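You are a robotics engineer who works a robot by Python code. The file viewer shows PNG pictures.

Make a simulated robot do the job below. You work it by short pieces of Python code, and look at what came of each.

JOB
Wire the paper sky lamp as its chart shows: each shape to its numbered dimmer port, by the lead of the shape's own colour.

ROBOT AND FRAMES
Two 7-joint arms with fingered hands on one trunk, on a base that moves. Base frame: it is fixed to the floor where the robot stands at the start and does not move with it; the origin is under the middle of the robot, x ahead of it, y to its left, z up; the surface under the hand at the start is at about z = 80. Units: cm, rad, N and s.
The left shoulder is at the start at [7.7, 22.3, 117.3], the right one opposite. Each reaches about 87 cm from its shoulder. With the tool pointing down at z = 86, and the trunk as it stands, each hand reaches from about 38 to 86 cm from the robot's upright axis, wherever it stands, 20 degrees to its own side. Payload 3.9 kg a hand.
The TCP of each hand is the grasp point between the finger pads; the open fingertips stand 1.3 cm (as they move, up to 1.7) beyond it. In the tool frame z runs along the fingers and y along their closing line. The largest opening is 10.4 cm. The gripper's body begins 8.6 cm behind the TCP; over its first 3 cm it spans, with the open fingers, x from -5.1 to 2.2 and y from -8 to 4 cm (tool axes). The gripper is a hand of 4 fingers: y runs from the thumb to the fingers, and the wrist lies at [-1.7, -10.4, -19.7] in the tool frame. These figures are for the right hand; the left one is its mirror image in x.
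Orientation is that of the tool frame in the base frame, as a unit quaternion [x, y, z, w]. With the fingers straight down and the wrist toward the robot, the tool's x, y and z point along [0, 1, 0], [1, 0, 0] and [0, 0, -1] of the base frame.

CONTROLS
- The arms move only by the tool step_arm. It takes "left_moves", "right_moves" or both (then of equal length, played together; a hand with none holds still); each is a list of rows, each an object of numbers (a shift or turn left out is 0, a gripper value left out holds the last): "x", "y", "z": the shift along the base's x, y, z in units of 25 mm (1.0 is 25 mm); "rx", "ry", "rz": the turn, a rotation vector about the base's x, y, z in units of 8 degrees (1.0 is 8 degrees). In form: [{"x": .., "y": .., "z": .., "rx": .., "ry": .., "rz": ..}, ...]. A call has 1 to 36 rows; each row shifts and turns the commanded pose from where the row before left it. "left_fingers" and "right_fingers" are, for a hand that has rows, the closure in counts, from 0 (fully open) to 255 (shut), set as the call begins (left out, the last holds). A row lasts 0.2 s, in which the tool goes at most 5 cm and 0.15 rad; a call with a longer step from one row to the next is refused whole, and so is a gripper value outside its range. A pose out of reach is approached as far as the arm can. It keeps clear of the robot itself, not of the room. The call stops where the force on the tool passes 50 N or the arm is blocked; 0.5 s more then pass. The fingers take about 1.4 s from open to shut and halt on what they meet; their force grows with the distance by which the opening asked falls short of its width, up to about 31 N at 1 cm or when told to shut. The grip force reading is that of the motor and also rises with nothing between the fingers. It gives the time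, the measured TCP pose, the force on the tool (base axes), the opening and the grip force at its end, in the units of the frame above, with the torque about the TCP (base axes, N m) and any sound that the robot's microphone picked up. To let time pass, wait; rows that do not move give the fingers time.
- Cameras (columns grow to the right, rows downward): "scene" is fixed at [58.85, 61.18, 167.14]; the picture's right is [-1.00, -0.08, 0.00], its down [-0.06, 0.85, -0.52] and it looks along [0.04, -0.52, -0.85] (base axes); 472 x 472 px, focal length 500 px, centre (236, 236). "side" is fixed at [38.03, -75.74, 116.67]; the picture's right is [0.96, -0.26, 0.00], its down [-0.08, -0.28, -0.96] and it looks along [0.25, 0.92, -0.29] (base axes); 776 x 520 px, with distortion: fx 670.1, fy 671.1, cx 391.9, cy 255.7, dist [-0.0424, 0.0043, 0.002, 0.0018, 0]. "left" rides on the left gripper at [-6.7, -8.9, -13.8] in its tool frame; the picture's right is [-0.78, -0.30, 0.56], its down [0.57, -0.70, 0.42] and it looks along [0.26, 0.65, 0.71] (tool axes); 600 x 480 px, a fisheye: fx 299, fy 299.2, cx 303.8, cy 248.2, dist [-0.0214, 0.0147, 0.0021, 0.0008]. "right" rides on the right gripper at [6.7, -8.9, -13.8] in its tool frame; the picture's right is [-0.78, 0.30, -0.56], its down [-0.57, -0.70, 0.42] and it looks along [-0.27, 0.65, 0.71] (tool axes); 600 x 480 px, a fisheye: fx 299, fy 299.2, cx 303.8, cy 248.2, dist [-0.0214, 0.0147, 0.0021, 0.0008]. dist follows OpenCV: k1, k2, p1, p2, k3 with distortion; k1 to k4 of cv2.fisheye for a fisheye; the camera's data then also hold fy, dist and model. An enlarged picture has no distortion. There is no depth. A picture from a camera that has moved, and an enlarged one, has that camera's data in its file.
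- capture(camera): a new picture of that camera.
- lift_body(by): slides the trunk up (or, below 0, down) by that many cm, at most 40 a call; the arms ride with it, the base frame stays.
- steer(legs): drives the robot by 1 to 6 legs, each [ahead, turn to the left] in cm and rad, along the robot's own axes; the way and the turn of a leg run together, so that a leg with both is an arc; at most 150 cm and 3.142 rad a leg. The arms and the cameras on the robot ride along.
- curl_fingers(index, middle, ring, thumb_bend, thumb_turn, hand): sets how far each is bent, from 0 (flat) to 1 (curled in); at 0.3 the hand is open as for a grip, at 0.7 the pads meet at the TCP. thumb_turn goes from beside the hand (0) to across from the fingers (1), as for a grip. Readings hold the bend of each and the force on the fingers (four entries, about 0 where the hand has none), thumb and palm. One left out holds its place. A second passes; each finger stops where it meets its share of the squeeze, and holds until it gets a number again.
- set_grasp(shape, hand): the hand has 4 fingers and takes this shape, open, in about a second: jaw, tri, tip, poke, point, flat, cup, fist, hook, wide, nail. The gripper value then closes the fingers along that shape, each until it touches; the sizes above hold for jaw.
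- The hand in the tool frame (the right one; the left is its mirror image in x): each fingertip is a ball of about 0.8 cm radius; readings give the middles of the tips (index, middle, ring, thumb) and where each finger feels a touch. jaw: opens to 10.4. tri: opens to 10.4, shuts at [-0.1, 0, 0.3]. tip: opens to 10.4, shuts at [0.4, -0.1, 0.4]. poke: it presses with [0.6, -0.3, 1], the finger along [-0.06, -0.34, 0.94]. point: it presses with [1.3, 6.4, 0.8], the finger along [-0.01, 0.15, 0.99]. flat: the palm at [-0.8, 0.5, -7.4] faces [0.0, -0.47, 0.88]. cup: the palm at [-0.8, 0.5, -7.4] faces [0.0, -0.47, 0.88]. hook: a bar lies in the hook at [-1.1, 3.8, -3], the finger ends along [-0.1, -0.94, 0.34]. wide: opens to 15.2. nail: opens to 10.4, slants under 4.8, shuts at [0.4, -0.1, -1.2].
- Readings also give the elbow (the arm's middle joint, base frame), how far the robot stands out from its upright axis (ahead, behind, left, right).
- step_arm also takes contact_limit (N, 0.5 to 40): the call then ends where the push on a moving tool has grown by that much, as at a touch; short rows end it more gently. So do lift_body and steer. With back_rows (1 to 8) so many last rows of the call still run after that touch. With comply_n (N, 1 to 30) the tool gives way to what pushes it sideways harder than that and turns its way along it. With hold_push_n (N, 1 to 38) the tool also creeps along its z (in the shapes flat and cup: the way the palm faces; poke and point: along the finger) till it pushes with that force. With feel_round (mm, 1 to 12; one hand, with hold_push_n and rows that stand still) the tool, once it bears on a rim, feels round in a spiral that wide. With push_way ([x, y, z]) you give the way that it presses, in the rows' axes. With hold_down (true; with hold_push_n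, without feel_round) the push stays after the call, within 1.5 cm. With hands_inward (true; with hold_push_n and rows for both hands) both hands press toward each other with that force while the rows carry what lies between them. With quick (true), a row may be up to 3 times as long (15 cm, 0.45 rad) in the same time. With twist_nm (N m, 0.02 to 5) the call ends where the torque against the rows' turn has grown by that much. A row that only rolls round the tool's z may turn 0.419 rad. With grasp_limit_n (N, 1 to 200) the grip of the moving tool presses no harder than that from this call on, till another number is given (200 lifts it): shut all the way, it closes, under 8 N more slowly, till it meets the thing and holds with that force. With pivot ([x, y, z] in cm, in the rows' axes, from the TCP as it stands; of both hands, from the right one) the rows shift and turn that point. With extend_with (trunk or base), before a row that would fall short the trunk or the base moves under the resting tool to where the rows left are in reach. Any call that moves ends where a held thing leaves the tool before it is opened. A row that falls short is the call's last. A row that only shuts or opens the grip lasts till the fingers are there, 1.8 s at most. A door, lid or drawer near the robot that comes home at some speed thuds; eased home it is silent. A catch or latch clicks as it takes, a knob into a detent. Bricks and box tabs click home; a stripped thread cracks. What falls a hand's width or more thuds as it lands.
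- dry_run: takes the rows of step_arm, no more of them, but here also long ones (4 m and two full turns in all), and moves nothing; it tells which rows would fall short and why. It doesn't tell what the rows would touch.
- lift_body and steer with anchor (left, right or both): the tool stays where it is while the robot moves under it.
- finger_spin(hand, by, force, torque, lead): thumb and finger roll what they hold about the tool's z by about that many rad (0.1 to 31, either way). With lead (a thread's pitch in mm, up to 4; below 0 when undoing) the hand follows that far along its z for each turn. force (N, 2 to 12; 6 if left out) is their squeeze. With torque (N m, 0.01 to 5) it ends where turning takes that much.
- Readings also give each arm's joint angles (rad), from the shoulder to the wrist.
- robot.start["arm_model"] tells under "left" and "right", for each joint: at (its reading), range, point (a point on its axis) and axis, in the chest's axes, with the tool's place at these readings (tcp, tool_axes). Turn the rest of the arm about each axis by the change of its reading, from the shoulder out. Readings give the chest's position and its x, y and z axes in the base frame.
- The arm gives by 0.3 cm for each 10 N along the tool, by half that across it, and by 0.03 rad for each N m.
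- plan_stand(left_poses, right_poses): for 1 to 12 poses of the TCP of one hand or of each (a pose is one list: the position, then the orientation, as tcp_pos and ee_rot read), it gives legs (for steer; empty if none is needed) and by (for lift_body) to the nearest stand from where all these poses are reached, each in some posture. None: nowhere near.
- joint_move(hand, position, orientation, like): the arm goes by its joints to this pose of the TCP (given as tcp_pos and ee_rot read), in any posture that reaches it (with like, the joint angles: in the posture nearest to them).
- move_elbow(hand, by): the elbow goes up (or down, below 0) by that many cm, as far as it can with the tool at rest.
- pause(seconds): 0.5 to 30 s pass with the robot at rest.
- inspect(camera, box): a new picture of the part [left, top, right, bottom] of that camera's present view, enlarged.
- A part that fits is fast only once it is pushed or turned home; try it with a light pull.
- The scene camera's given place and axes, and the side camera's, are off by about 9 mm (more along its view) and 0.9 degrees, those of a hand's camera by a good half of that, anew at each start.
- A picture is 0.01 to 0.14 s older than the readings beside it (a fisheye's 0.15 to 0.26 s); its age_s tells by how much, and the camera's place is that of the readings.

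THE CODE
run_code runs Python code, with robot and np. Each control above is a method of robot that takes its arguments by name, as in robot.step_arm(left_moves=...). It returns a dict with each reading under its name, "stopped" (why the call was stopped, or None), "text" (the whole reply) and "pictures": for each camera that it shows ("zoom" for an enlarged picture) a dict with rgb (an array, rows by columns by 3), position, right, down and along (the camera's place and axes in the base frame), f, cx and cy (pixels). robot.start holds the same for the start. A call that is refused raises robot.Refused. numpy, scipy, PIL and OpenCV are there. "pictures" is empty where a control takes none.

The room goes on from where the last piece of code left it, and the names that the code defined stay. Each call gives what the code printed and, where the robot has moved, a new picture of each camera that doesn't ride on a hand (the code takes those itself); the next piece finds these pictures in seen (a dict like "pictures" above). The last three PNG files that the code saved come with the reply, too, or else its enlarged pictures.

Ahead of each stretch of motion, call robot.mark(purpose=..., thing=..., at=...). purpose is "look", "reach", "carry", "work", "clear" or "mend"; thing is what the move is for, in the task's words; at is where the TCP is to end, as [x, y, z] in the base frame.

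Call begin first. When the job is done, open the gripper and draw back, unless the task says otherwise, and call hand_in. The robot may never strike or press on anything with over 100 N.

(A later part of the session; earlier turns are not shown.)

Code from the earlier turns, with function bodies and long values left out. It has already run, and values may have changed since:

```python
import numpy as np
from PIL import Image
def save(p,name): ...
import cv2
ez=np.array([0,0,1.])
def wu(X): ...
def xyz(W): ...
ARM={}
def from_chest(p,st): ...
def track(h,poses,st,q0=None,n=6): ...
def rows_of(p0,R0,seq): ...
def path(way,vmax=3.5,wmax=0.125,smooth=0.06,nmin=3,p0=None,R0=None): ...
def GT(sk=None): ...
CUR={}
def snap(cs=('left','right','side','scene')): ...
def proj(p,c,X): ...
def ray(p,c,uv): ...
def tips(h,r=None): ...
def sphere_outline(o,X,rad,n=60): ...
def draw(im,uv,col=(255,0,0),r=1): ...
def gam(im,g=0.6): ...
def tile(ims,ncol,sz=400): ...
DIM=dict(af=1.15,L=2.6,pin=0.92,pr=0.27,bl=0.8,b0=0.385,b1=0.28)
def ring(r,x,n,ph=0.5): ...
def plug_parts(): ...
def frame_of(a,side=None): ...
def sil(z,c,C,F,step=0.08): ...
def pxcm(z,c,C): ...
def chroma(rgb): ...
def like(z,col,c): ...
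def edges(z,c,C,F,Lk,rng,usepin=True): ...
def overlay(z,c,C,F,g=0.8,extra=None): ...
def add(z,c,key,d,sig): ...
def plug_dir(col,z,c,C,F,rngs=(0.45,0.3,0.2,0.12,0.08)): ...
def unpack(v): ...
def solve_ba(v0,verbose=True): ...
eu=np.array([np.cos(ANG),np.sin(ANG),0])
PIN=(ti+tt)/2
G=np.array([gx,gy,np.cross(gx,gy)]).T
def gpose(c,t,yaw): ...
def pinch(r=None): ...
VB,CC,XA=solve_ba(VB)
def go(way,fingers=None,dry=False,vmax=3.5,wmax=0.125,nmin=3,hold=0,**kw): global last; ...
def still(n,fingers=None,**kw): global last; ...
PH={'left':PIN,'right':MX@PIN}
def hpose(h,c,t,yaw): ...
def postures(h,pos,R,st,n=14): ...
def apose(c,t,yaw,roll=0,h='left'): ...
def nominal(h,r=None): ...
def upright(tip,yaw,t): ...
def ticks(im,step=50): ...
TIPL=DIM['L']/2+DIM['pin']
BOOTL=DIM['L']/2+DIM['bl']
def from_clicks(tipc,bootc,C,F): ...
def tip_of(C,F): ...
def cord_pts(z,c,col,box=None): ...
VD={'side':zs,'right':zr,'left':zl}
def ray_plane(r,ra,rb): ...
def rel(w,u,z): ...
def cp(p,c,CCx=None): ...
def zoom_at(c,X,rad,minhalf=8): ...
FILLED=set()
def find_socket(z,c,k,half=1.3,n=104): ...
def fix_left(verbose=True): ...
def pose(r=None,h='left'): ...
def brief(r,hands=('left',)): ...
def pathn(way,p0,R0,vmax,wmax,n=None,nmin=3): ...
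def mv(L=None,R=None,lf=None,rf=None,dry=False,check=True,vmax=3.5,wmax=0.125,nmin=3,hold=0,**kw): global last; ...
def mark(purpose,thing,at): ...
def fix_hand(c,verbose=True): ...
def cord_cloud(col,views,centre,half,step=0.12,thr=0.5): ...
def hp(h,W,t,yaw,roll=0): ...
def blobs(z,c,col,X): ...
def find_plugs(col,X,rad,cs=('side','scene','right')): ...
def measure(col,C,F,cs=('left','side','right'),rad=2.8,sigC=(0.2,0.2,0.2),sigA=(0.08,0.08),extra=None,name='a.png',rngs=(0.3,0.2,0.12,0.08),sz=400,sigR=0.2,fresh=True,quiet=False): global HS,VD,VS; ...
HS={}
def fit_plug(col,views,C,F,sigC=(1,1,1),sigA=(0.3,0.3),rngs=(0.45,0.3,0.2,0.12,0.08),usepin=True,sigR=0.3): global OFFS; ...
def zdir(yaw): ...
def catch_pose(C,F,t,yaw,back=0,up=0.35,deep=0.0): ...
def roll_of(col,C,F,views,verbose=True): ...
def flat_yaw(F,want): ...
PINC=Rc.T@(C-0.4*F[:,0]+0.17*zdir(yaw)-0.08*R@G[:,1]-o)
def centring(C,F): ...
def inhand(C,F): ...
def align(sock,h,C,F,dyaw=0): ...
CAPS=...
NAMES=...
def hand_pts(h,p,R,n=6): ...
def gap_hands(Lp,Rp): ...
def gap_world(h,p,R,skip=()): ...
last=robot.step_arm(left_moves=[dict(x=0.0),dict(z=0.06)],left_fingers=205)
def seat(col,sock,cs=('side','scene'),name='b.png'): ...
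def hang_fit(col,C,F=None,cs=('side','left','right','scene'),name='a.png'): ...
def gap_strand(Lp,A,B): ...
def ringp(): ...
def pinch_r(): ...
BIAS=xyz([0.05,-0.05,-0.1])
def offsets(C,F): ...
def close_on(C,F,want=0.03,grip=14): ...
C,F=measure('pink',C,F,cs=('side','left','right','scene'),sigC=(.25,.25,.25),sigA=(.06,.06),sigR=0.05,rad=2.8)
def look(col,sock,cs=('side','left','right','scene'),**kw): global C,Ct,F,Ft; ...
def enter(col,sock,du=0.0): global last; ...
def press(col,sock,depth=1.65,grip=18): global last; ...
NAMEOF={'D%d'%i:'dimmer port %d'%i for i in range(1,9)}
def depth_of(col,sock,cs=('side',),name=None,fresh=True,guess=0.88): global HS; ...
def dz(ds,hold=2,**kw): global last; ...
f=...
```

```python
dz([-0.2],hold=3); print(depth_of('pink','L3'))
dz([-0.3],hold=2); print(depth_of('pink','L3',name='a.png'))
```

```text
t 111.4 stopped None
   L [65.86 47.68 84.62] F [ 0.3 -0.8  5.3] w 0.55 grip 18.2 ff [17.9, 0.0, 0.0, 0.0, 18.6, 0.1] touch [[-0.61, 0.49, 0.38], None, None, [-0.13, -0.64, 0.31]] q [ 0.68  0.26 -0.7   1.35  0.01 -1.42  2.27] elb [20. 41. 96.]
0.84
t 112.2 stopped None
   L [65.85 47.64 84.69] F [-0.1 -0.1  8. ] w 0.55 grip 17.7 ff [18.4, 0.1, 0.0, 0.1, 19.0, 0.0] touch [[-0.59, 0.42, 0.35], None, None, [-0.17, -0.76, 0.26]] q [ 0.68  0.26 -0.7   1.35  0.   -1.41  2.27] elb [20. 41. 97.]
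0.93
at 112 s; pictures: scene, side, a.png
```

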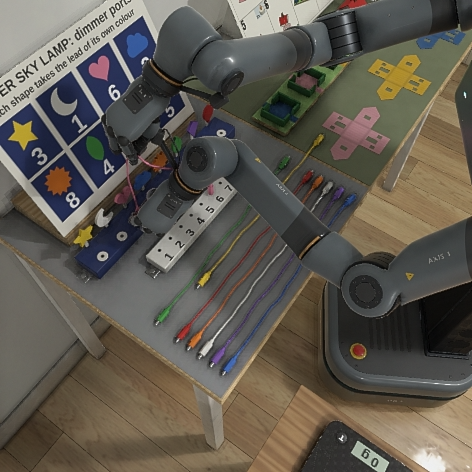

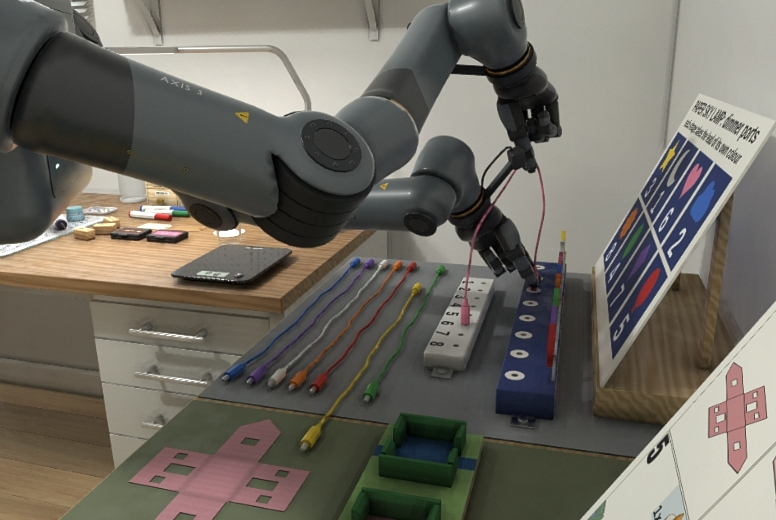

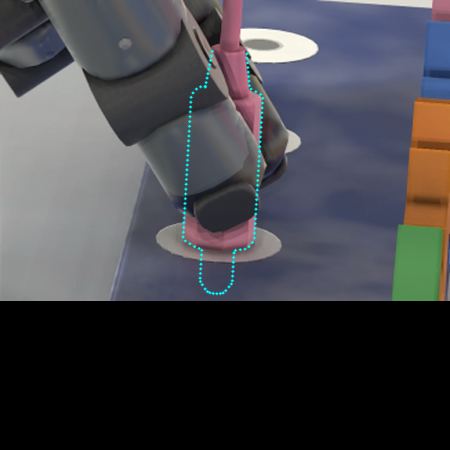

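```python
def release(sock,col,opening=205):
    """unload the push, then open"""
    global last
    f=last.get('left_mean force',last['left_wrist_force'])[2]; up=max(0,f/14+0.05)
    p,R=pose(); mark('clear',col+' plug in '+NAMEOF[sock],p)
    last=robot.step_arm(left_moves=[dict(z=up/5),dict(z=up/5),dict(x=0.0)],left_fingers=opening); brief(last)
def hzd(R=None):
    R=pose()[1] if R is None else R
    v=np.cross(R@G[:,1],ez); v/=np.linalg.norm(v); return v*np.sign(v@R[:,2])
def check_path(L=None,R=None,skip=(),vmax=3.5,wmax=0.125,hmin=0.3,wmin=0.1):
    W={h:w for h,w in (('left',L),('right',R)) if w is not None}
    n=max(pathn(w,*pose(None,h),vmax,wmax,None,3) for h,w in W.items())*2
    S={h:(pathn(W[h],*pose(None,h),vmax,wmax,n) if h in W else [pose(None,h)]*n) for h in ('left','right')}
    gh=min((gap_hands(a,b)+(i,) for i,(a,b) in enumerate(zip(S['left'],S['right']))),key=lambda g:g[0])
    gw={h:min((gap_world(h,*s,skip=skip)[0]+(i,) for i,s in enumerate(S[h])),key=lambda g:g[0]) for h in W}
    print('   gaps: hands',gh,gw,'of',n)
    return gh[0]>=hmin and all(g[0]>=wmin for g in gw.values())
dz([-0.2],hold=1); print(depth_of('pink','L3'))
release('L3','pink')
p,R=pose()
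Cd=XA['D6']+[0,0,TIPL-0.82]; Fd=frame_of(-ez,eu)
wl=[(p-3*hzd()+[0,0,1.3],R),hp('left',[56,45,87.5],-36,80),hp('left',[54,36,86],-33,72),catch_pose(Cd,Fd,-33,70,back=2.2,up=0.5)]
ok=check_path(L=wl,skip=('L3','D6'),hmin=-0.5)
mark('mend','pink plug in dimmer port 6',catch_pose(Cd,Fd,-33,70,up=0.5)[0])
if ok:
    mv(L=wl,vmax=2.5,hold=2,lf=200)
    C,F=measure('pink',Cd,Fd,cs=('side','left'),sigC=(.1,.05,.05),sigA=(.03,.03),sigR=0.01); F=roll_of('pink',C,F,VS); print(flat_yaw(F,70)); centring(C,F)
    print(depth_of('pink','L3',fresh=False),depth_of('pink','D6',fresh=False))
```

```text
t 112.6 stopped None
   L [65.87 47.64 84.66] F [-0.2  0.3 10. ] w 0.55 grip 18.3 ff [18.7, 0.0, 0.1, 0.0, 19.2, 0.0] touch [[-0.59, 0.45, 0.44], None, None, [-0.11, -0.75, 0.23]] q [ 0.68  0.26 -0.7   1.35  0.   -1.41  2.27] elb [20. 41. 97.]
0.94
t 113.8 stopped None
   L [65.79 47.72 84.49] F [-0.7  0.2 -0.5] w 2.0 grip 0.1 ff [0.0, 0.0, 0.1, 0.1, 0.0, 0.0] touch None q [ 0.68  0.26 -0.7   1.35  0.01 -1.42  2.27] elb [20. 41. 97.]
   gaps: hands (-0.2, 'cam', 'thumb2', 0) {'left': (0.68, 'lamp', 'index3', 0)} of 18
t 116.8 stopped None
   L [55.92 34.98 84.18] F [0.3 0.1 0.1] w 2.17 grip 0.0 ff [0.1, 0.0, 0.0, 0.1, 0.1, 0.0] touch None q [ 0.42  0.35 -0.93  1.86 -0.18 -1.59  2.2 ] elb [12. 41. 92.]
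plug [58.605 33.965 83.613] axis [ 0.011  0.    -1.   ] [('side', 92, 0.004, 0.01), ('left', 68, 0.011, 0.02)]
roll [('side', 25.1, 0.94, 0.034), ('left', 24.4, 0.9, 0.02)] -> turn -20.1
64.84353684728507
   plug from pinch: outward 2.02, toward index 0.01, down 0.55; skew -0.2 tilt 57.3 | bias [ 0.27 -0.19  0.07]
0.94 0.81
at 117 s; pictures: scene, side, a.png
```

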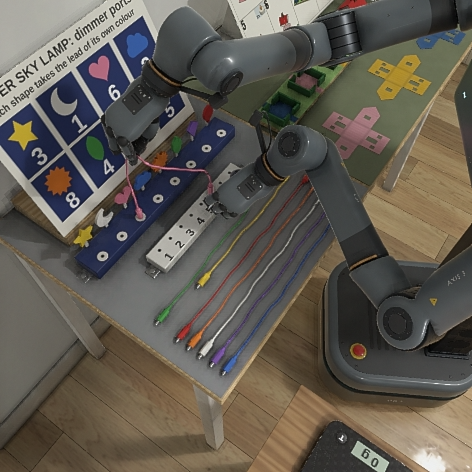

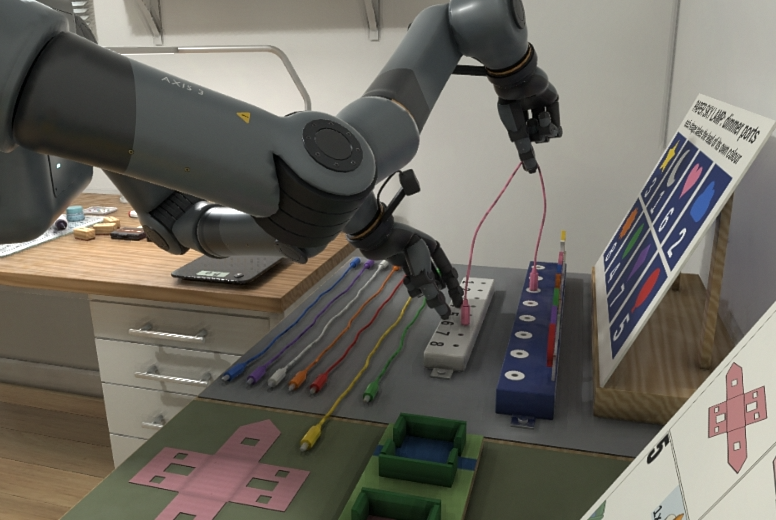

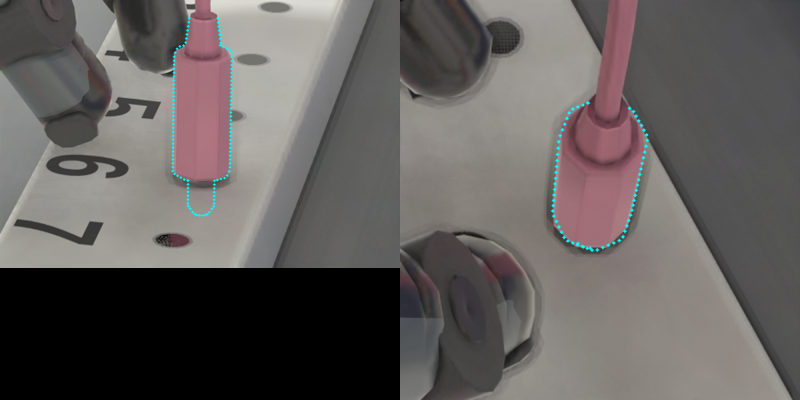

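```python
snap()
save(CUR['side'],'s.png'); save(CUR['scene'],'sc.png')
Image.fromarray(np.hstack([CUR['left']['rgb'],CUR['right']['rgb']]).astype(np.uint8)).save('h.png')
brief(last,('left','right'))
print('BIAS',wu(BIAS),'PIN',PIN,'PINC',PINC,'G',G,'PH',PH,'DIM',DIM,TIPL,BOOTL)
```

```text
t 116.8 stopped None
   L [55.92 34.98 84.18] F [0.3 0.1 0.1] w 2.17 grip 0.0 ff [0.1, 0.0, 0.0, 0.1, 0.1, 0.0] touch None q [ 0.42  0.35 -0.93  1.86 -0.18 -1.59  2.2 ] elb [12. 41. 92.]
   R [ 65.11  46.56 101.88] F [ 0.1  0.1 -0.3] w 0.0 grip 4.0 ff [0.0, 0.2, 0.1, 0.1, 0.0, 0.0] touch None q [ 1.09  0.21 -0.63  1.34  0.62 -1.28  0.08] elb [ 50.   5. 106.]
BIAS [ 0.05 -0.05 -0.1 ] PIN [-0.37 -0.08  0.38] PINC [-0.111  3.406 17.324] G [[ 0.962 -0.272  0.011]
 [ 0.272  0.961 -0.04 ]
 [-0.     0.042  0.999]] PH {'left': array([-0.37, -0.08,  0.38]), 'right': array([ 0.37, -0.08,  0.38])} DIM {'af': 1.11, 'L': 2.6, 'pin': 0.92, 'pr': 0.27, 'bl': 0.8, 'b0': 0.385, 'b1': 0.28} 2.22 2.1
at 117 s; pictures: s.png, sc.png, h.png
```

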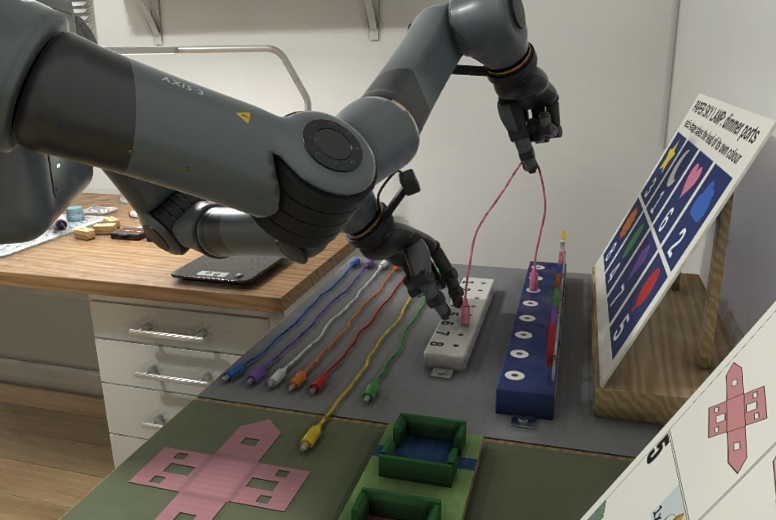

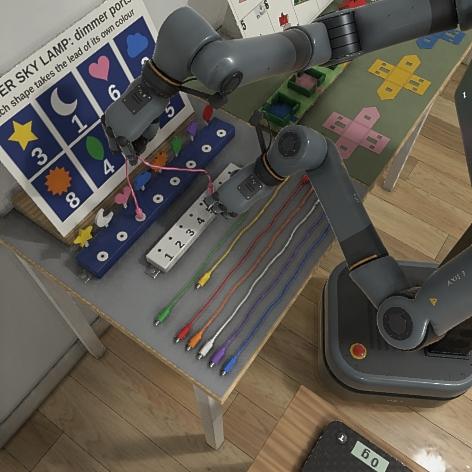

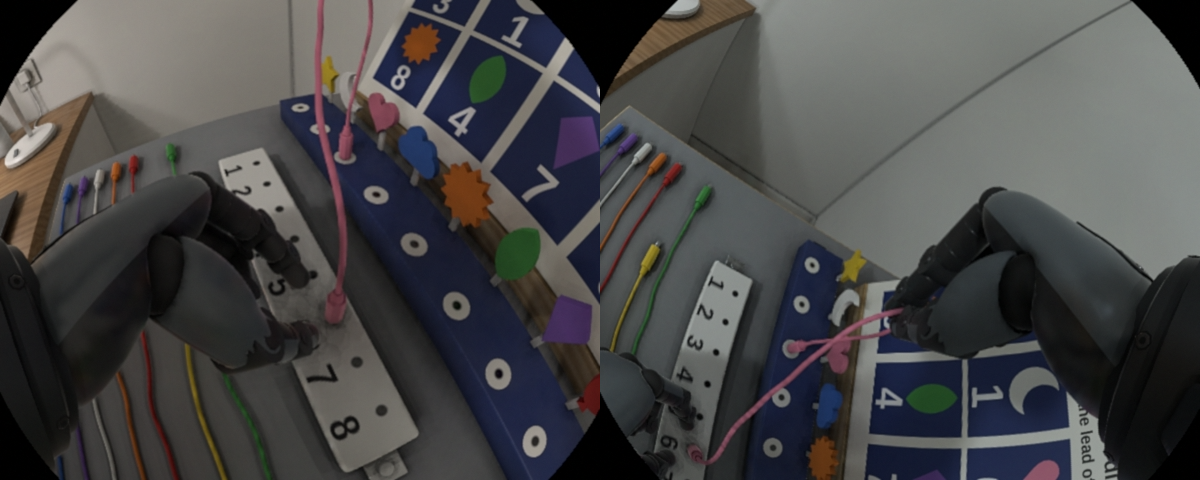

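```python
b=centring(C,F)
tg=catch_pose(C,F,-33,65,up=0.5); tg=(tg[0]-0.7*(b-BIAS),tg[1])
print(check_path(L=[tg],skip=('D6',)))
mark('mend','pink plug in dimmer port 6',tg[0])
mv(L=[tg],hold=2)
C,F=measure('pink',C,F,cs=('side','left','right'),sigC=(.05,.05,.05),sigA=(.02,.02),sigR=0.01)
b=centring(C,F)
```

```text
plug from pinch: outward 2.21, toward index 0.16, down 0.56; skew -0.2 tilt 57.3 | bias [ 0.04 -0.27  0.08]
   gaps: hands (12.0, 'wrist', 'cam', 5) {'left': (0.98, 'dimmer', 'thumb3', 0)} of 6
True
t 117.9 stopped None
   L [58.05 34.26 84.23] F [ 0.2  0.1 -0. ] w 2.17 grip 0.0 ff [0.1, 0.0, 0.0, 0.0, 0.1, 0.0] touch None q [ 0.47  0.36 -0.93  1.82 -0.12 -1.52  2.16] elb [13. 41. 93.]
plug [58.598 33.97  83.604] axis [ 0.004  0.009 -1.   ] [('side', 72, 0.004, 0.01), ('left', 55, 0.004, 0.02), ('right', 56, 0.005, 0.02)]
   plug from pinch: outward -0.14, toward index -0.03, down 0.50; skew 0.3 tilt 56.4 | bias [ 0.19 -0.14 -0.02]
at 118 s; pictures: scene, side, a.png
```

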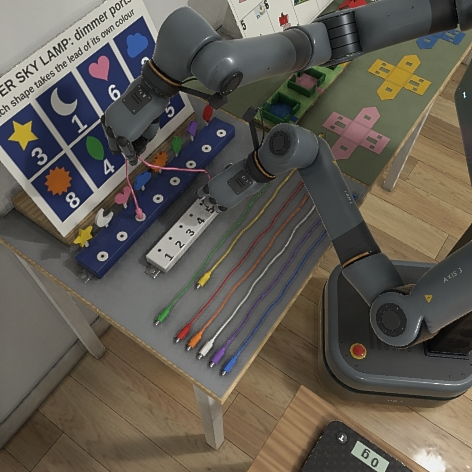

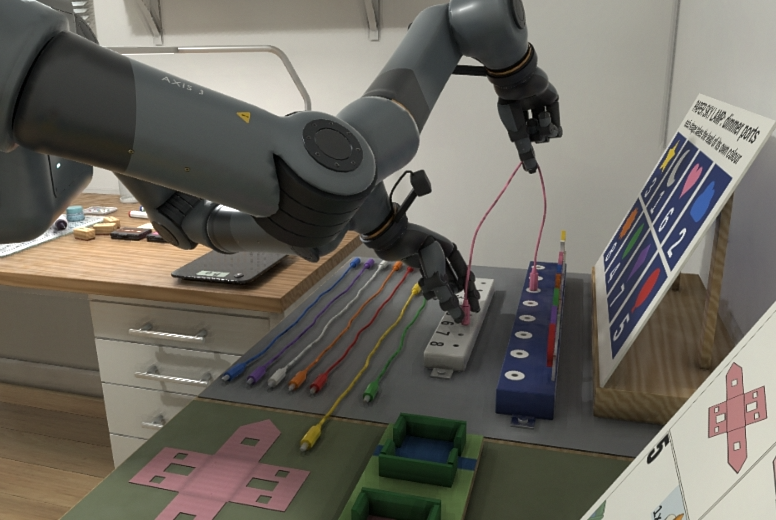

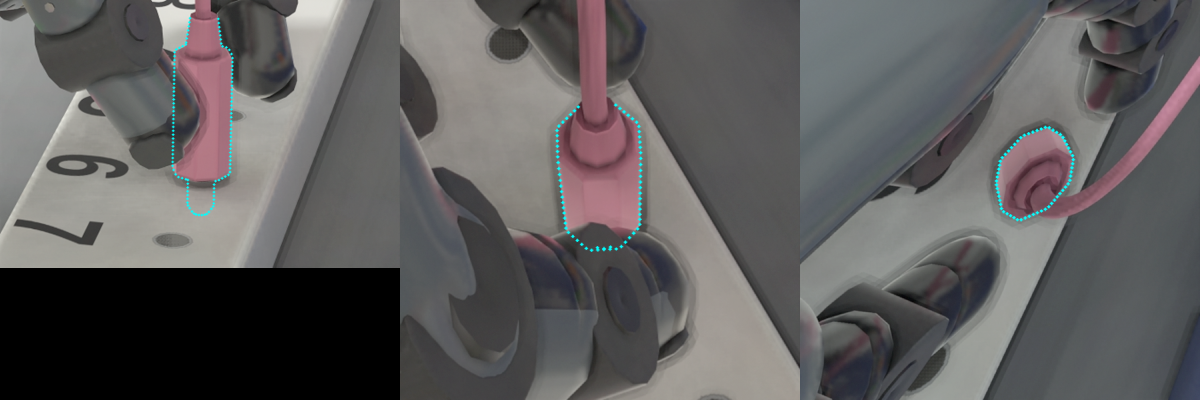

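```python
close_on(C,F)
snap(('left',)); fix_hand('left',False); centring(C,F)
mark('work','pink plug into dimmer port 6',pose()[0]-[0,0,0.2])
f=dz([-0.35,-0.7,-0.95],contact_limit=12)
print(f,depth_of('pink','D6',name='a.png'))
```

```text
t 120.0 stopped None
   L [57.96 34.24 84.27] F [ 0.8 -1.4  0.4] w 0.55 grip 13.9 ff [12.6, 0.0, 0.0, 0.1, 13.8, 0.1] touch [[-0.5, 0.29, 0.44], None, None, [-0.06, -0.71, 0.34]] q [ 0.46  0.36 -0.93  1.82 -0.12 -1.52  2.16] elb [13. 41. 93.]
   plug from pinch: outward -0.05, toward index 0.02, down 0.48; skew 0.6 tilt 56.5 | bias [ 0.18 -0.13 -0.07]
t 121.2 stopped None
   L [58.07 34.34 83.99] F [ 0.5 -1.3 10.8] w 0.56 grip 14.3 ff [15.3, 0.1, 0.1, 0.0, 15.6, 0.1] touch [[-0.59, 0.3, 0.35], None, None, [-0.17, -0.68, 0.28]] q [ 0.45  0.36 -0.93  1.81 -0.13 -1.5   2.16] elb [13. 41. 93.]
10.76 0.92
at 121 s; pictures: scene, side, a.png
```

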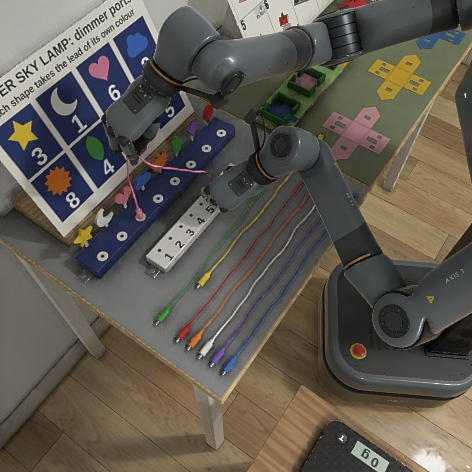

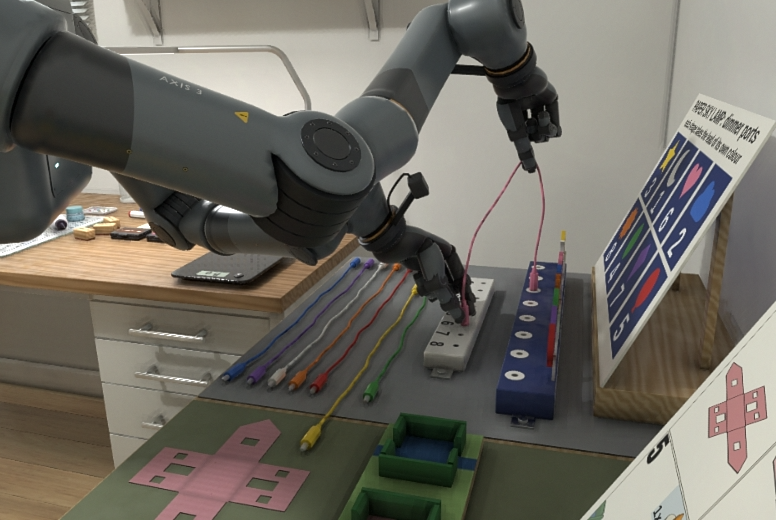

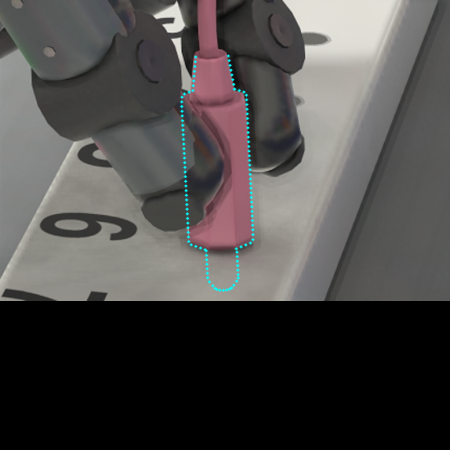

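```python
import linecache,time
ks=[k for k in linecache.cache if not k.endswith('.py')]
print(len(ks),ks[:3],ks[-3:])
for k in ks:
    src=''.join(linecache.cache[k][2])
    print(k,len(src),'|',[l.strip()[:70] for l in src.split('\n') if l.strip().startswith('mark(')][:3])
```

```text
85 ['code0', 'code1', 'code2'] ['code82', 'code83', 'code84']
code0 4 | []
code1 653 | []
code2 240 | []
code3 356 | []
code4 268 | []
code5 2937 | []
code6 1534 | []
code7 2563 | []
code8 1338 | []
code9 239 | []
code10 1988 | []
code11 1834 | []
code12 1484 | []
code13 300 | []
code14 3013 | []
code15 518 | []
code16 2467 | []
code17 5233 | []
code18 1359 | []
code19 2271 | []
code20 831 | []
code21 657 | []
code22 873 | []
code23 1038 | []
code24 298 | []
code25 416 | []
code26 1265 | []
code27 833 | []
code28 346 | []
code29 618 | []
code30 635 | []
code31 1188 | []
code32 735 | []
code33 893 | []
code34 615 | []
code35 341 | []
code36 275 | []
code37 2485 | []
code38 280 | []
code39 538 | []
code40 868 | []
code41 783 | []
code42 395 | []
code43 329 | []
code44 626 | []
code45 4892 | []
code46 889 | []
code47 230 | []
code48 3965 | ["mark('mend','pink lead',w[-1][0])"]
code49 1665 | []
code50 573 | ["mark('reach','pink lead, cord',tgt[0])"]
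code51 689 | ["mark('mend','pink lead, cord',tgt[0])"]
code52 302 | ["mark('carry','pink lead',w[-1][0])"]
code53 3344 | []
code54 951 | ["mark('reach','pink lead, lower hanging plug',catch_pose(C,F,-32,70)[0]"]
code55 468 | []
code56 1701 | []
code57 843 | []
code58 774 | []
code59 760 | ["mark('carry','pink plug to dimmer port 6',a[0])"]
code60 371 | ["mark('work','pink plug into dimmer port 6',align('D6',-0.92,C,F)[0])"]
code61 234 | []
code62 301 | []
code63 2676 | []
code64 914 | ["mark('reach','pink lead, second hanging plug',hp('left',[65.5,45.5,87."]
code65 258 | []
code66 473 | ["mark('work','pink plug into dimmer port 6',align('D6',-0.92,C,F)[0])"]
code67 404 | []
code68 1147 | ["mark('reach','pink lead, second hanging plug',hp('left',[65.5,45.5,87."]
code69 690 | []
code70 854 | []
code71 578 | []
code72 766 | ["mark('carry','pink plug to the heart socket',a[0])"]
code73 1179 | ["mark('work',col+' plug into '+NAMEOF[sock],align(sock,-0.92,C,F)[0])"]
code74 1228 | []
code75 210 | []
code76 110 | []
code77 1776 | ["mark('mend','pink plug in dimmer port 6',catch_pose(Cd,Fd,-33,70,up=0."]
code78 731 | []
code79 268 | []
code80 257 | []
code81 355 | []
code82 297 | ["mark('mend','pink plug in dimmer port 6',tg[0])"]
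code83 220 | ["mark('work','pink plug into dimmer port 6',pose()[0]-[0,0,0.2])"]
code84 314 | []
at 121 s; pictures: none, as the robot has not moved
```

```python
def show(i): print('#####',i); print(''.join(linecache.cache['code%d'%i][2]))
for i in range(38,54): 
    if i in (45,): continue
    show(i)
```

```text
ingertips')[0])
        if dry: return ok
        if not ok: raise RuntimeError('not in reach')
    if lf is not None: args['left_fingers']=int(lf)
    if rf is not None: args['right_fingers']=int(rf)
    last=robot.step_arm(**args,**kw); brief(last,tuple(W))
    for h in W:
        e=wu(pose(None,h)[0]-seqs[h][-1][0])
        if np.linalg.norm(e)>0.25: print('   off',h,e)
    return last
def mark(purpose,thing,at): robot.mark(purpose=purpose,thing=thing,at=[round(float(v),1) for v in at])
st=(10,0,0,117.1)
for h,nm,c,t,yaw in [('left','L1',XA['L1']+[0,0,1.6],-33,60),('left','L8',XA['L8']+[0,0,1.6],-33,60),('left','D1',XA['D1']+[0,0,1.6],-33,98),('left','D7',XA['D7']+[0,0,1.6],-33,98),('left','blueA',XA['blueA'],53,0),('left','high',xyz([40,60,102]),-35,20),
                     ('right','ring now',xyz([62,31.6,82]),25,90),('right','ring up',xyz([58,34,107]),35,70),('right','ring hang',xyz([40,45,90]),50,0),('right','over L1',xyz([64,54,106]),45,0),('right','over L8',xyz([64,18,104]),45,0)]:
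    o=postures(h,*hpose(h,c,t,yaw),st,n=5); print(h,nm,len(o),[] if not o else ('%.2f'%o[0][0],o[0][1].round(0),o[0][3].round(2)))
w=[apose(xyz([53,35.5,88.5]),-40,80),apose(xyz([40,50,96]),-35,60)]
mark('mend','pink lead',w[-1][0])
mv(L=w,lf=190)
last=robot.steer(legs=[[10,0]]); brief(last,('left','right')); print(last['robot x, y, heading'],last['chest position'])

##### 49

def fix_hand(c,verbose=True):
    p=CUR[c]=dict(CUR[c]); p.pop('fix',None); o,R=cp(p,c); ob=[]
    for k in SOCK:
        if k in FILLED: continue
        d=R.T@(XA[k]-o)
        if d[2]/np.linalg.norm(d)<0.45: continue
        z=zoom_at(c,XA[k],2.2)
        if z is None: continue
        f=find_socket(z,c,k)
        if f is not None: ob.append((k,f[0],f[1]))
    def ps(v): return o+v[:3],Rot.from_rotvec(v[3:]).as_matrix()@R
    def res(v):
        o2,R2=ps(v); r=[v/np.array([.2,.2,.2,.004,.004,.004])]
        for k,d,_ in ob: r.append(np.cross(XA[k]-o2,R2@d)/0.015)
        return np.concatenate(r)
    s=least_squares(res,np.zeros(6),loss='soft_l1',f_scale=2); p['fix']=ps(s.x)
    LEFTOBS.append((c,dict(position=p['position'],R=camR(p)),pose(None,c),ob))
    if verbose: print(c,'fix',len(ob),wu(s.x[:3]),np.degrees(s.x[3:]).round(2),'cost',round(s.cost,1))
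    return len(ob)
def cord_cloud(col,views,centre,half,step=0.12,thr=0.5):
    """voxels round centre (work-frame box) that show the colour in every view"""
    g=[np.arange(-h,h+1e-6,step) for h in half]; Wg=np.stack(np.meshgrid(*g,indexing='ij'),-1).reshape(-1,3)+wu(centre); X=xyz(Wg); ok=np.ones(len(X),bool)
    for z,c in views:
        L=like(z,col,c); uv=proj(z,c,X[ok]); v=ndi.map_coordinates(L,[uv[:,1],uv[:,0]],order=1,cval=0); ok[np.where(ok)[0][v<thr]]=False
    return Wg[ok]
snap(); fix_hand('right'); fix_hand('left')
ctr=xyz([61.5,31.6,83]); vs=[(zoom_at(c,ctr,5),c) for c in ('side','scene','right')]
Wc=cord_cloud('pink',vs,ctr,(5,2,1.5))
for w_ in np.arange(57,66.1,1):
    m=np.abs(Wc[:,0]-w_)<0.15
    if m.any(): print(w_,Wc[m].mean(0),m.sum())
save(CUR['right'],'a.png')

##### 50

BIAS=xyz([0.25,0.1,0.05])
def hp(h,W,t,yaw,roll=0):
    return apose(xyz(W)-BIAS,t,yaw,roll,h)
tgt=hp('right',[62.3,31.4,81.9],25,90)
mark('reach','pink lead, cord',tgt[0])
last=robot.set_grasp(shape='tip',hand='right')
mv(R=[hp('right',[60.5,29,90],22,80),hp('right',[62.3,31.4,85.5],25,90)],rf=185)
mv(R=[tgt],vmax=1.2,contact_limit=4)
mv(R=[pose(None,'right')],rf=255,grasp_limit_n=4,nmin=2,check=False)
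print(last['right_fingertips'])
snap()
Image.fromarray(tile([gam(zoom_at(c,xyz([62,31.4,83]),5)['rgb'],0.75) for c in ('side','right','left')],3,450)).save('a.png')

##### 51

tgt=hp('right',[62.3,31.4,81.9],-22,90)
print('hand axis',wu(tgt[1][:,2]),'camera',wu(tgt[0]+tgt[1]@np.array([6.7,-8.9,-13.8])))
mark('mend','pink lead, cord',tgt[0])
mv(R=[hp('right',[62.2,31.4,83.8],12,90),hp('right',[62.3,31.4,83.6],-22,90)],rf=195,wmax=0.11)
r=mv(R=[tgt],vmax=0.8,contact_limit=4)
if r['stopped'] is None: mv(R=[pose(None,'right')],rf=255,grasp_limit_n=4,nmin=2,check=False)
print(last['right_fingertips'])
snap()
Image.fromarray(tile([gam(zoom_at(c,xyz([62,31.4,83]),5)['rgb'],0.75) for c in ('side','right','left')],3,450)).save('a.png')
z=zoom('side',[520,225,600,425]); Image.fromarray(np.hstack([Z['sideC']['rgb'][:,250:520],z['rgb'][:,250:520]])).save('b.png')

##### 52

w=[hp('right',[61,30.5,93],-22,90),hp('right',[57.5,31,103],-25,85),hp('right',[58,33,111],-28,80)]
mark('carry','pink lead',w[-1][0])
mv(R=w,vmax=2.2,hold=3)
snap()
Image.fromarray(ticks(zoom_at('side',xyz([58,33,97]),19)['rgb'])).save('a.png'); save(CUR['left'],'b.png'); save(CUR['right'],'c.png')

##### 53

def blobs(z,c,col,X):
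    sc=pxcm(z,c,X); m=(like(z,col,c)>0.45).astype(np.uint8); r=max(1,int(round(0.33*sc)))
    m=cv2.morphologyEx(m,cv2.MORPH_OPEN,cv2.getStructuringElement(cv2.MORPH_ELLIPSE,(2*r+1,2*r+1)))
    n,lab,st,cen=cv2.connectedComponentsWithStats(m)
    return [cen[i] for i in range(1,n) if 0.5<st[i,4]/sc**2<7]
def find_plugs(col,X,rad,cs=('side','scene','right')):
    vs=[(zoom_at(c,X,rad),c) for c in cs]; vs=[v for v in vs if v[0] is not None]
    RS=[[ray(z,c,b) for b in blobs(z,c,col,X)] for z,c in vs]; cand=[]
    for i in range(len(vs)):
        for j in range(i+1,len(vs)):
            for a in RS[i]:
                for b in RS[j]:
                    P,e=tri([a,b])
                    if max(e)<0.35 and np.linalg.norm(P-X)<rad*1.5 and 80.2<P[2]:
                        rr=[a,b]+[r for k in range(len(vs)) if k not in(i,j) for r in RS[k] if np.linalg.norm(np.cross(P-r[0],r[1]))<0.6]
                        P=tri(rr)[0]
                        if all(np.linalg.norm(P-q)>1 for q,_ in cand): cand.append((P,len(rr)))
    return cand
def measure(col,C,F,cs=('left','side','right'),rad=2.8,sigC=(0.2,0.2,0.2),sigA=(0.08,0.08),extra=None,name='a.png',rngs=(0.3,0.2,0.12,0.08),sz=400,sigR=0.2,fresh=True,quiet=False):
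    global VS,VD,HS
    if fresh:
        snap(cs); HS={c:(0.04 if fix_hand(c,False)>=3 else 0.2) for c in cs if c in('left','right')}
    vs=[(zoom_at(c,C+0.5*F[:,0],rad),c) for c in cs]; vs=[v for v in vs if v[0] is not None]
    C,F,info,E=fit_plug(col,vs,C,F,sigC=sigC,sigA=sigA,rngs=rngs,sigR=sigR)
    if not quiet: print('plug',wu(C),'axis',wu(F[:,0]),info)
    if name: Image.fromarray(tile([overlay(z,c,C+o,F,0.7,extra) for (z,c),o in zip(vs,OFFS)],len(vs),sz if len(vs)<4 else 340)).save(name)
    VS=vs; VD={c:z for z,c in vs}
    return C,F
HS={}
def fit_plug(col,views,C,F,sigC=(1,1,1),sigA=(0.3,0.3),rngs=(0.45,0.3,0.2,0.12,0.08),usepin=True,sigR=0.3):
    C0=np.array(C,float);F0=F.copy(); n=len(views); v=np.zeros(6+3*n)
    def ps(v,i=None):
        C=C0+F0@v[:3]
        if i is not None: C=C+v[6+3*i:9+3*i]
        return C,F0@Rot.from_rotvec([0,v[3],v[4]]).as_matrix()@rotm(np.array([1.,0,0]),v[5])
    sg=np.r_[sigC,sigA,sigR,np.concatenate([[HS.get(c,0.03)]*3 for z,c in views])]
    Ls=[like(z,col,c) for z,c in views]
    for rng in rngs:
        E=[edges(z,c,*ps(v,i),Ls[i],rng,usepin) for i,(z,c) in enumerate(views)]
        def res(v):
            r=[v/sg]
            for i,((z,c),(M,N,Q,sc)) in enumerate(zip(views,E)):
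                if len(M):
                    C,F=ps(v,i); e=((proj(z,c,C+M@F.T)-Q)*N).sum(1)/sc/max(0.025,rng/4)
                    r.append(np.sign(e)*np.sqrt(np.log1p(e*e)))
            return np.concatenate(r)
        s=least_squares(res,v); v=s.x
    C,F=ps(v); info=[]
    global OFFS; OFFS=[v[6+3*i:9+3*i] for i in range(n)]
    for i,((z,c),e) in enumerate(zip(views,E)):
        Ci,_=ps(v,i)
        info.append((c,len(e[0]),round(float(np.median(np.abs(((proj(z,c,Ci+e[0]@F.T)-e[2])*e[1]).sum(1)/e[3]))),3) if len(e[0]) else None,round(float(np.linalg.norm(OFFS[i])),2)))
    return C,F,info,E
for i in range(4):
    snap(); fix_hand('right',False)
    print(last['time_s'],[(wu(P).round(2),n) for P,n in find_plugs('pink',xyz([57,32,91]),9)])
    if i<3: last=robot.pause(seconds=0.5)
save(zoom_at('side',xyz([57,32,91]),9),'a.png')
at 121 s; pictures: none, as the robot has not moved
```

```python
print(list(zip(NAMES,CAPS)))
print({k:wu(v).round(2) for k,v in XA.items() if np.ndim(v)==1})
```

```text
[('thumb3', ((0, -1.4, 0.3), (0, -2, -2), 0.9)), ('thumb2', ((0, -2, -2), (0, -3.6, -4.6), 1.05)), ('thumb1', ((0, -3.6, -4.6), (0.3, -5, -8.5), 1.5)), ('index3', ((-0.75, 1.2, 0.4), (-0.9, 2.5, -1.2), 0.8)), ('index2', ((-0.9, 2.5, -1.2), (-1.1, 3.5, -3.4), 0.9)), ('index1', ((-1.1, 3.5, -3.4), (-1.3, 2.2, -7.3), 1.0)), ('mid2', ((1.1, 0, -2.9), (1.1, 2.7, -2.9), 0.85)), ('mid1', ((1.1, 2.7, -2.9), (1.1, 2.2, -7.3), 1.0)), ('ring2', ((3.1, -0.3, -3.8), (3.3, 2.4, -3.6), 0.85)), ('ring1', ((3.3, 2.4, -3.6), (3.5, 1.8, -7.6), 1.0)), ('palmI', ((-1, 1.5, -8), (-0.3, -5, -12), 1.6)), ('palmR', ((3.5, 1.3, -8), (3.4, -5, -12), 1.6)), ('palmM', ((1.2, 1.5, -8), (1.7, -5, -12), 1.7)), ('flange', ((1.7, -6.5, -14.5), (1.7, -7, -15.2), 3.7)), ('wrist', ((1.7, -8.5, -17.2), (1.7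, -10.4, -19.7), 4.6)), ('cam', ((-7, -9.5, -14.5), (-7, -9.6, -14.6), 2.0)), ('stalk', ((-7, -9.5, -14.5), (-1, -8, -16), 0.8))]
{'D1': array([58.69, 51.04, 82.2 ]), 'D2': array([58.67, 47.63, 82.2 ]), 'D3': array([58.66, 44.22, 82.2 ]), 'D4': array([58.64, 40.8 , 82.2 ]), 'D5': array([58.62, 37.39, 82.2 ]), 'D6': array([58.61, 33.98, 82.2 ]), 'D7': array([58.59, 30.57, 82.2 ]), 'D8': array([58.58, 27.16, 82.2 ]), 'L1': array([66.55, 58.73, 83.01]), 'L2': array([66.53, 53.11, 83.01]), 'L3': array([66.5 , 47.49, 83.01]), 'L4': array([66.47, 41.87, 83.01]), 'L5': array([66.45, 36.25, 83.01]), 'L6': array([66.42, 30.64, 83.01]), 'L7': array([66.39, 25.02, 83.01]), 'L8': array([66.37, 19.4 , 83.01]), 'pinkA': array([53.25, 59.81, 80.49]), 'greenA': array([49.99, 60.96, 80.49]), 'yellowA': array([48.19, 50.6 , 80.49]), 'redA': array([44.79, 61.42, 80.49]), 'orangeA': array([42.18, 61.45, 80.49]), 'whiteA': array([39.58, 61.52, 80.49]), 'purpleA': array([36.96, 61.47, 80.49]), 'blueA': array([34.35, 61.48, 80.49]), 'pinkB': array([53.97, 15.26, 80.49]), 'greenB': array([50.93, 16.42, 80.49]), 'yellowB': array([47.92,  6.06, 80.49]), 'redB': array([44.56, 16.91, 80.49]), 'orangeB': array([41.95, 16.91, 80.49]), 'whiteB': array([39.34, 16.91, 80.49]), 'purpleB': array([36.73, 16.94, 80.49]), 'blueB': array([34.12, 16.96, 80.49])}
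at 121 s; pictures: none, as the robot has not moved
```

```python
snap(); fix_hand('right'); 
Cg,Fg=measure('green',XA['greenA'],frame_of(eu),cs=('right','scene'),sigC=(.3,.3,.02),sigA=(0.02,0.1))
p,R=pose(); print(wu(hzd()))
cA=Cg-0.3*eu; cA[2]=84.0
wl=[(p-3*hzd()+[0,0,1.5],R),apose(xyz([49,42,91]),0,35),apose(xyz([49,54,89]),42,5,1),apose(cA,52,0,1.5)]
for yaw,t in ((92,-25),(115,-25),(130,-20)):
    wr=[hp('right',[70,43.5,99],(t-12)/2,(yaw+92)/2),hp('right',[74,41.5,94.5],t,yaw)]
    print(yaw,t,check_path(L=wl,R=wr,skip=('D6',)),gap_world('right',*wr[-1]),mv(L=wl,R=wr,dry=True))
print(ARM['right']['rng'])
```

```text
right fix 8 [ 0.041  0.107 -0.002] [-0.09  0.    0.02] cost 0.4
plug [49.991 60.962 80.486] axis [-0.021  1.     0.002] [('right', 87, 0.004, 0.01), ('scene', 119, 0.006, 0.01)]
[ 0.907 -0.422  0.   ]
   gaps: hands (7.2, 'cam', 'cam', 12) {'left': (1.01, 'dimmer', 'thumb3', 0), 'right': (4.44, 'chart', 'thumb3', 37)} of 38
19 rows; every row is in reach

92 -25 True [(4.44, 'chart', 'thumb3'), (5.24, 'shapes', 'thumb3'), (10.91, 'L3', 'index3')] True
   gaps: hands (7.1, 'cam', 'cam', 11) {'left': (1.01, 'dimmer', 'thumb3', 0), 'right': (3.95, 'chart', 'thumb3', 37)} of 38
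19 rows; every row is in reach

115 -25 True [(3.95, 'chart', 'thumb3'), (5.02, 'shapes', 'index3'), (10.66, 'L3', 'index3')] True
   gaps: hands (7.7, 'cam', 'cam', 9) {'left': (1.01, 'dimmer', 'thumb3', 0), 'right': (3.68, 'chart', 'thumb3', 37)} of 38
19 rows; every row is in reach

130 -20 True [(3.68, 'chart', 'thumb3'), (4.89, 'shapes', 'index3'), (10.58, 'L3', 'index3')] True
[[-1.152  2.967]
 [-0.401  2.566]
 [-2.566  2.566]
 [ 0.035  2.513]
 [-2.862  2.862]
 [-2.007  2.007]
 [-3.002  3.002]]
at 121 s; pictures: scene, side, a.png
```

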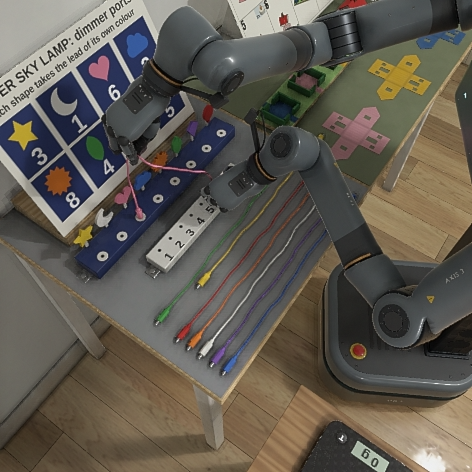

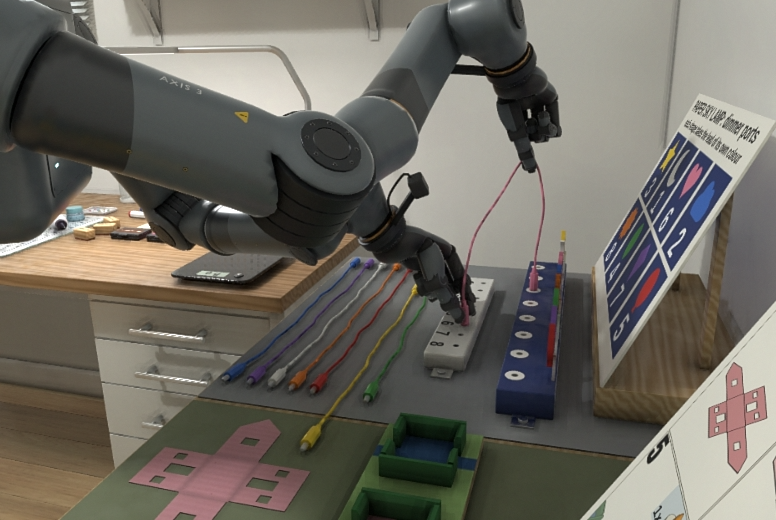

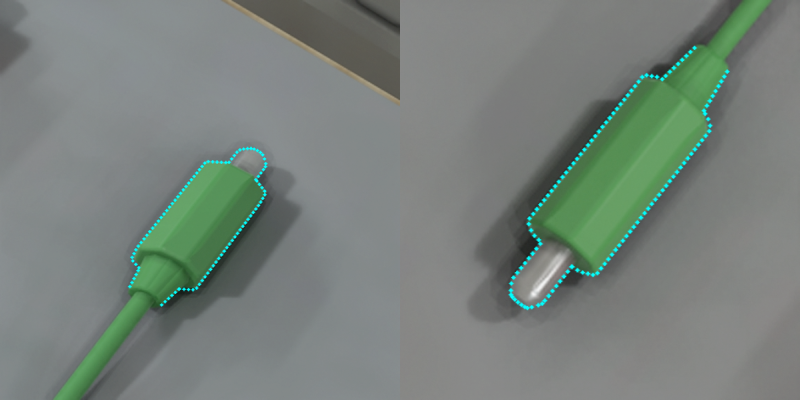

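```python
release('D6','pink')
p,R=pose()
wl=[(p-3*hzd()+[0,0,1.0],R,2.5),apose(xyz([49,42,91]),0,35),apose(xyz([49,54,89]),42,5,1),apose(cA,52,0,1.5)]
wr=[hp('right',[70,43.5,99],-18,100),hp('right',[74,41.5,94.5],-25,110)]
mark('reach','green lead, left plug',apose(Cg-0.3*eu+[0,0,0.5],53,0,1.5)[0])
mv(L=wl,R=wr,lf=208,hold=2)
snap()
print(depth_of('pink','D6'),depth_of('pink','L3'))
Image.fromarray(np.hstack([zoom_at('side',xyz([66,38,89]),13)['rgb'][:520,:520],zoom_at('scene',xyz([66,41,89]),14)['rgb'][:472,:472].repeat(1,0) if False else cv2.resize(zoom_at('scene',xyz([66,41,89]),14)['rgb'],(520,520))])).save('a.png')
save(CUR['right'],'b.png')
```

```text
t 122.3 stopped None
   L [57.93 34.43 84.17] F [ 0.5 -0.1 -0.9] w 2.03 grip 0.0 ff [0.1, 0.1, 0.0, 0.1, 0.1, 0.1] touch None q [ 0.46  0.35 -0.93  1.82 -0.12 -1.52  2.15] elb [13. 41. 93.]
t 127.6 stopped None
   L [49.97 60.49 84.66] F [ 0.2  0.1 -0.1] w 2.17 grip 0.0 ff [0.0, 0.0, 0.0, 0.1, 0.0, 0.0] touch None q [ 0.67  1.03 -1.26  1.78 -0.32 -1.18  1.  ] elb [  7.  55. 105.]
   R [74.06 41.64 95.03] F [ 0.1  0.1 -0.4] w 0.0 grip 3.8 ff [0.0, 0.0, 0.0, 0.1, 0.1, 0.1] touch None q [ 0.96  0.39 -0.62  1.31  0.86 -0.97 -0.52] elb [ 51.  -1. 104.]
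0.93 0.94
Traceback (most recent call last):
  File "code90", line 10, in <module>
    Image.fromarray(np.hstack([zoom_at('side',xyz([66,38,89]),13)['rgb'][:520,:520],zoom_at('scene',xyz([66,41,89]),14)['rgb'][:472,:472].repeat(1,0) if False else cv2.resize(zoom_at('scene',xyz([66,41,89]),14)['rgb'],(520,520))])).save('a.png')
                    ~~~~~~~~~^^^^^^^^^^^^^^^^^^^^^^^^^^^^^^^^^^^^^^^^^^^^^^^^^^^^^^^^^^^^^^^^^^^^^^^^^^^^^^^^^^^^^^^^^^^^^^^^^^^^^^^^^^^^^^^^^^^^^^^^^^^^^^^^^^^^^^^^^^^^^^^^^^^^^^^^^^^^^^^^^^^^^^^^^^^^^^^^^^^^^^^^^^^^^^^^^^^^^^^^^
ValueError: all the input array dimensions except for the concatenation axis must match exactly, but along dimension 0, the array at index 0 has size 519 and the array at index 1 has size 520
at 128 s; pictures: scene, side, 1529_zoom.png, 1530_zoom.png, 1531_zoom.png
```

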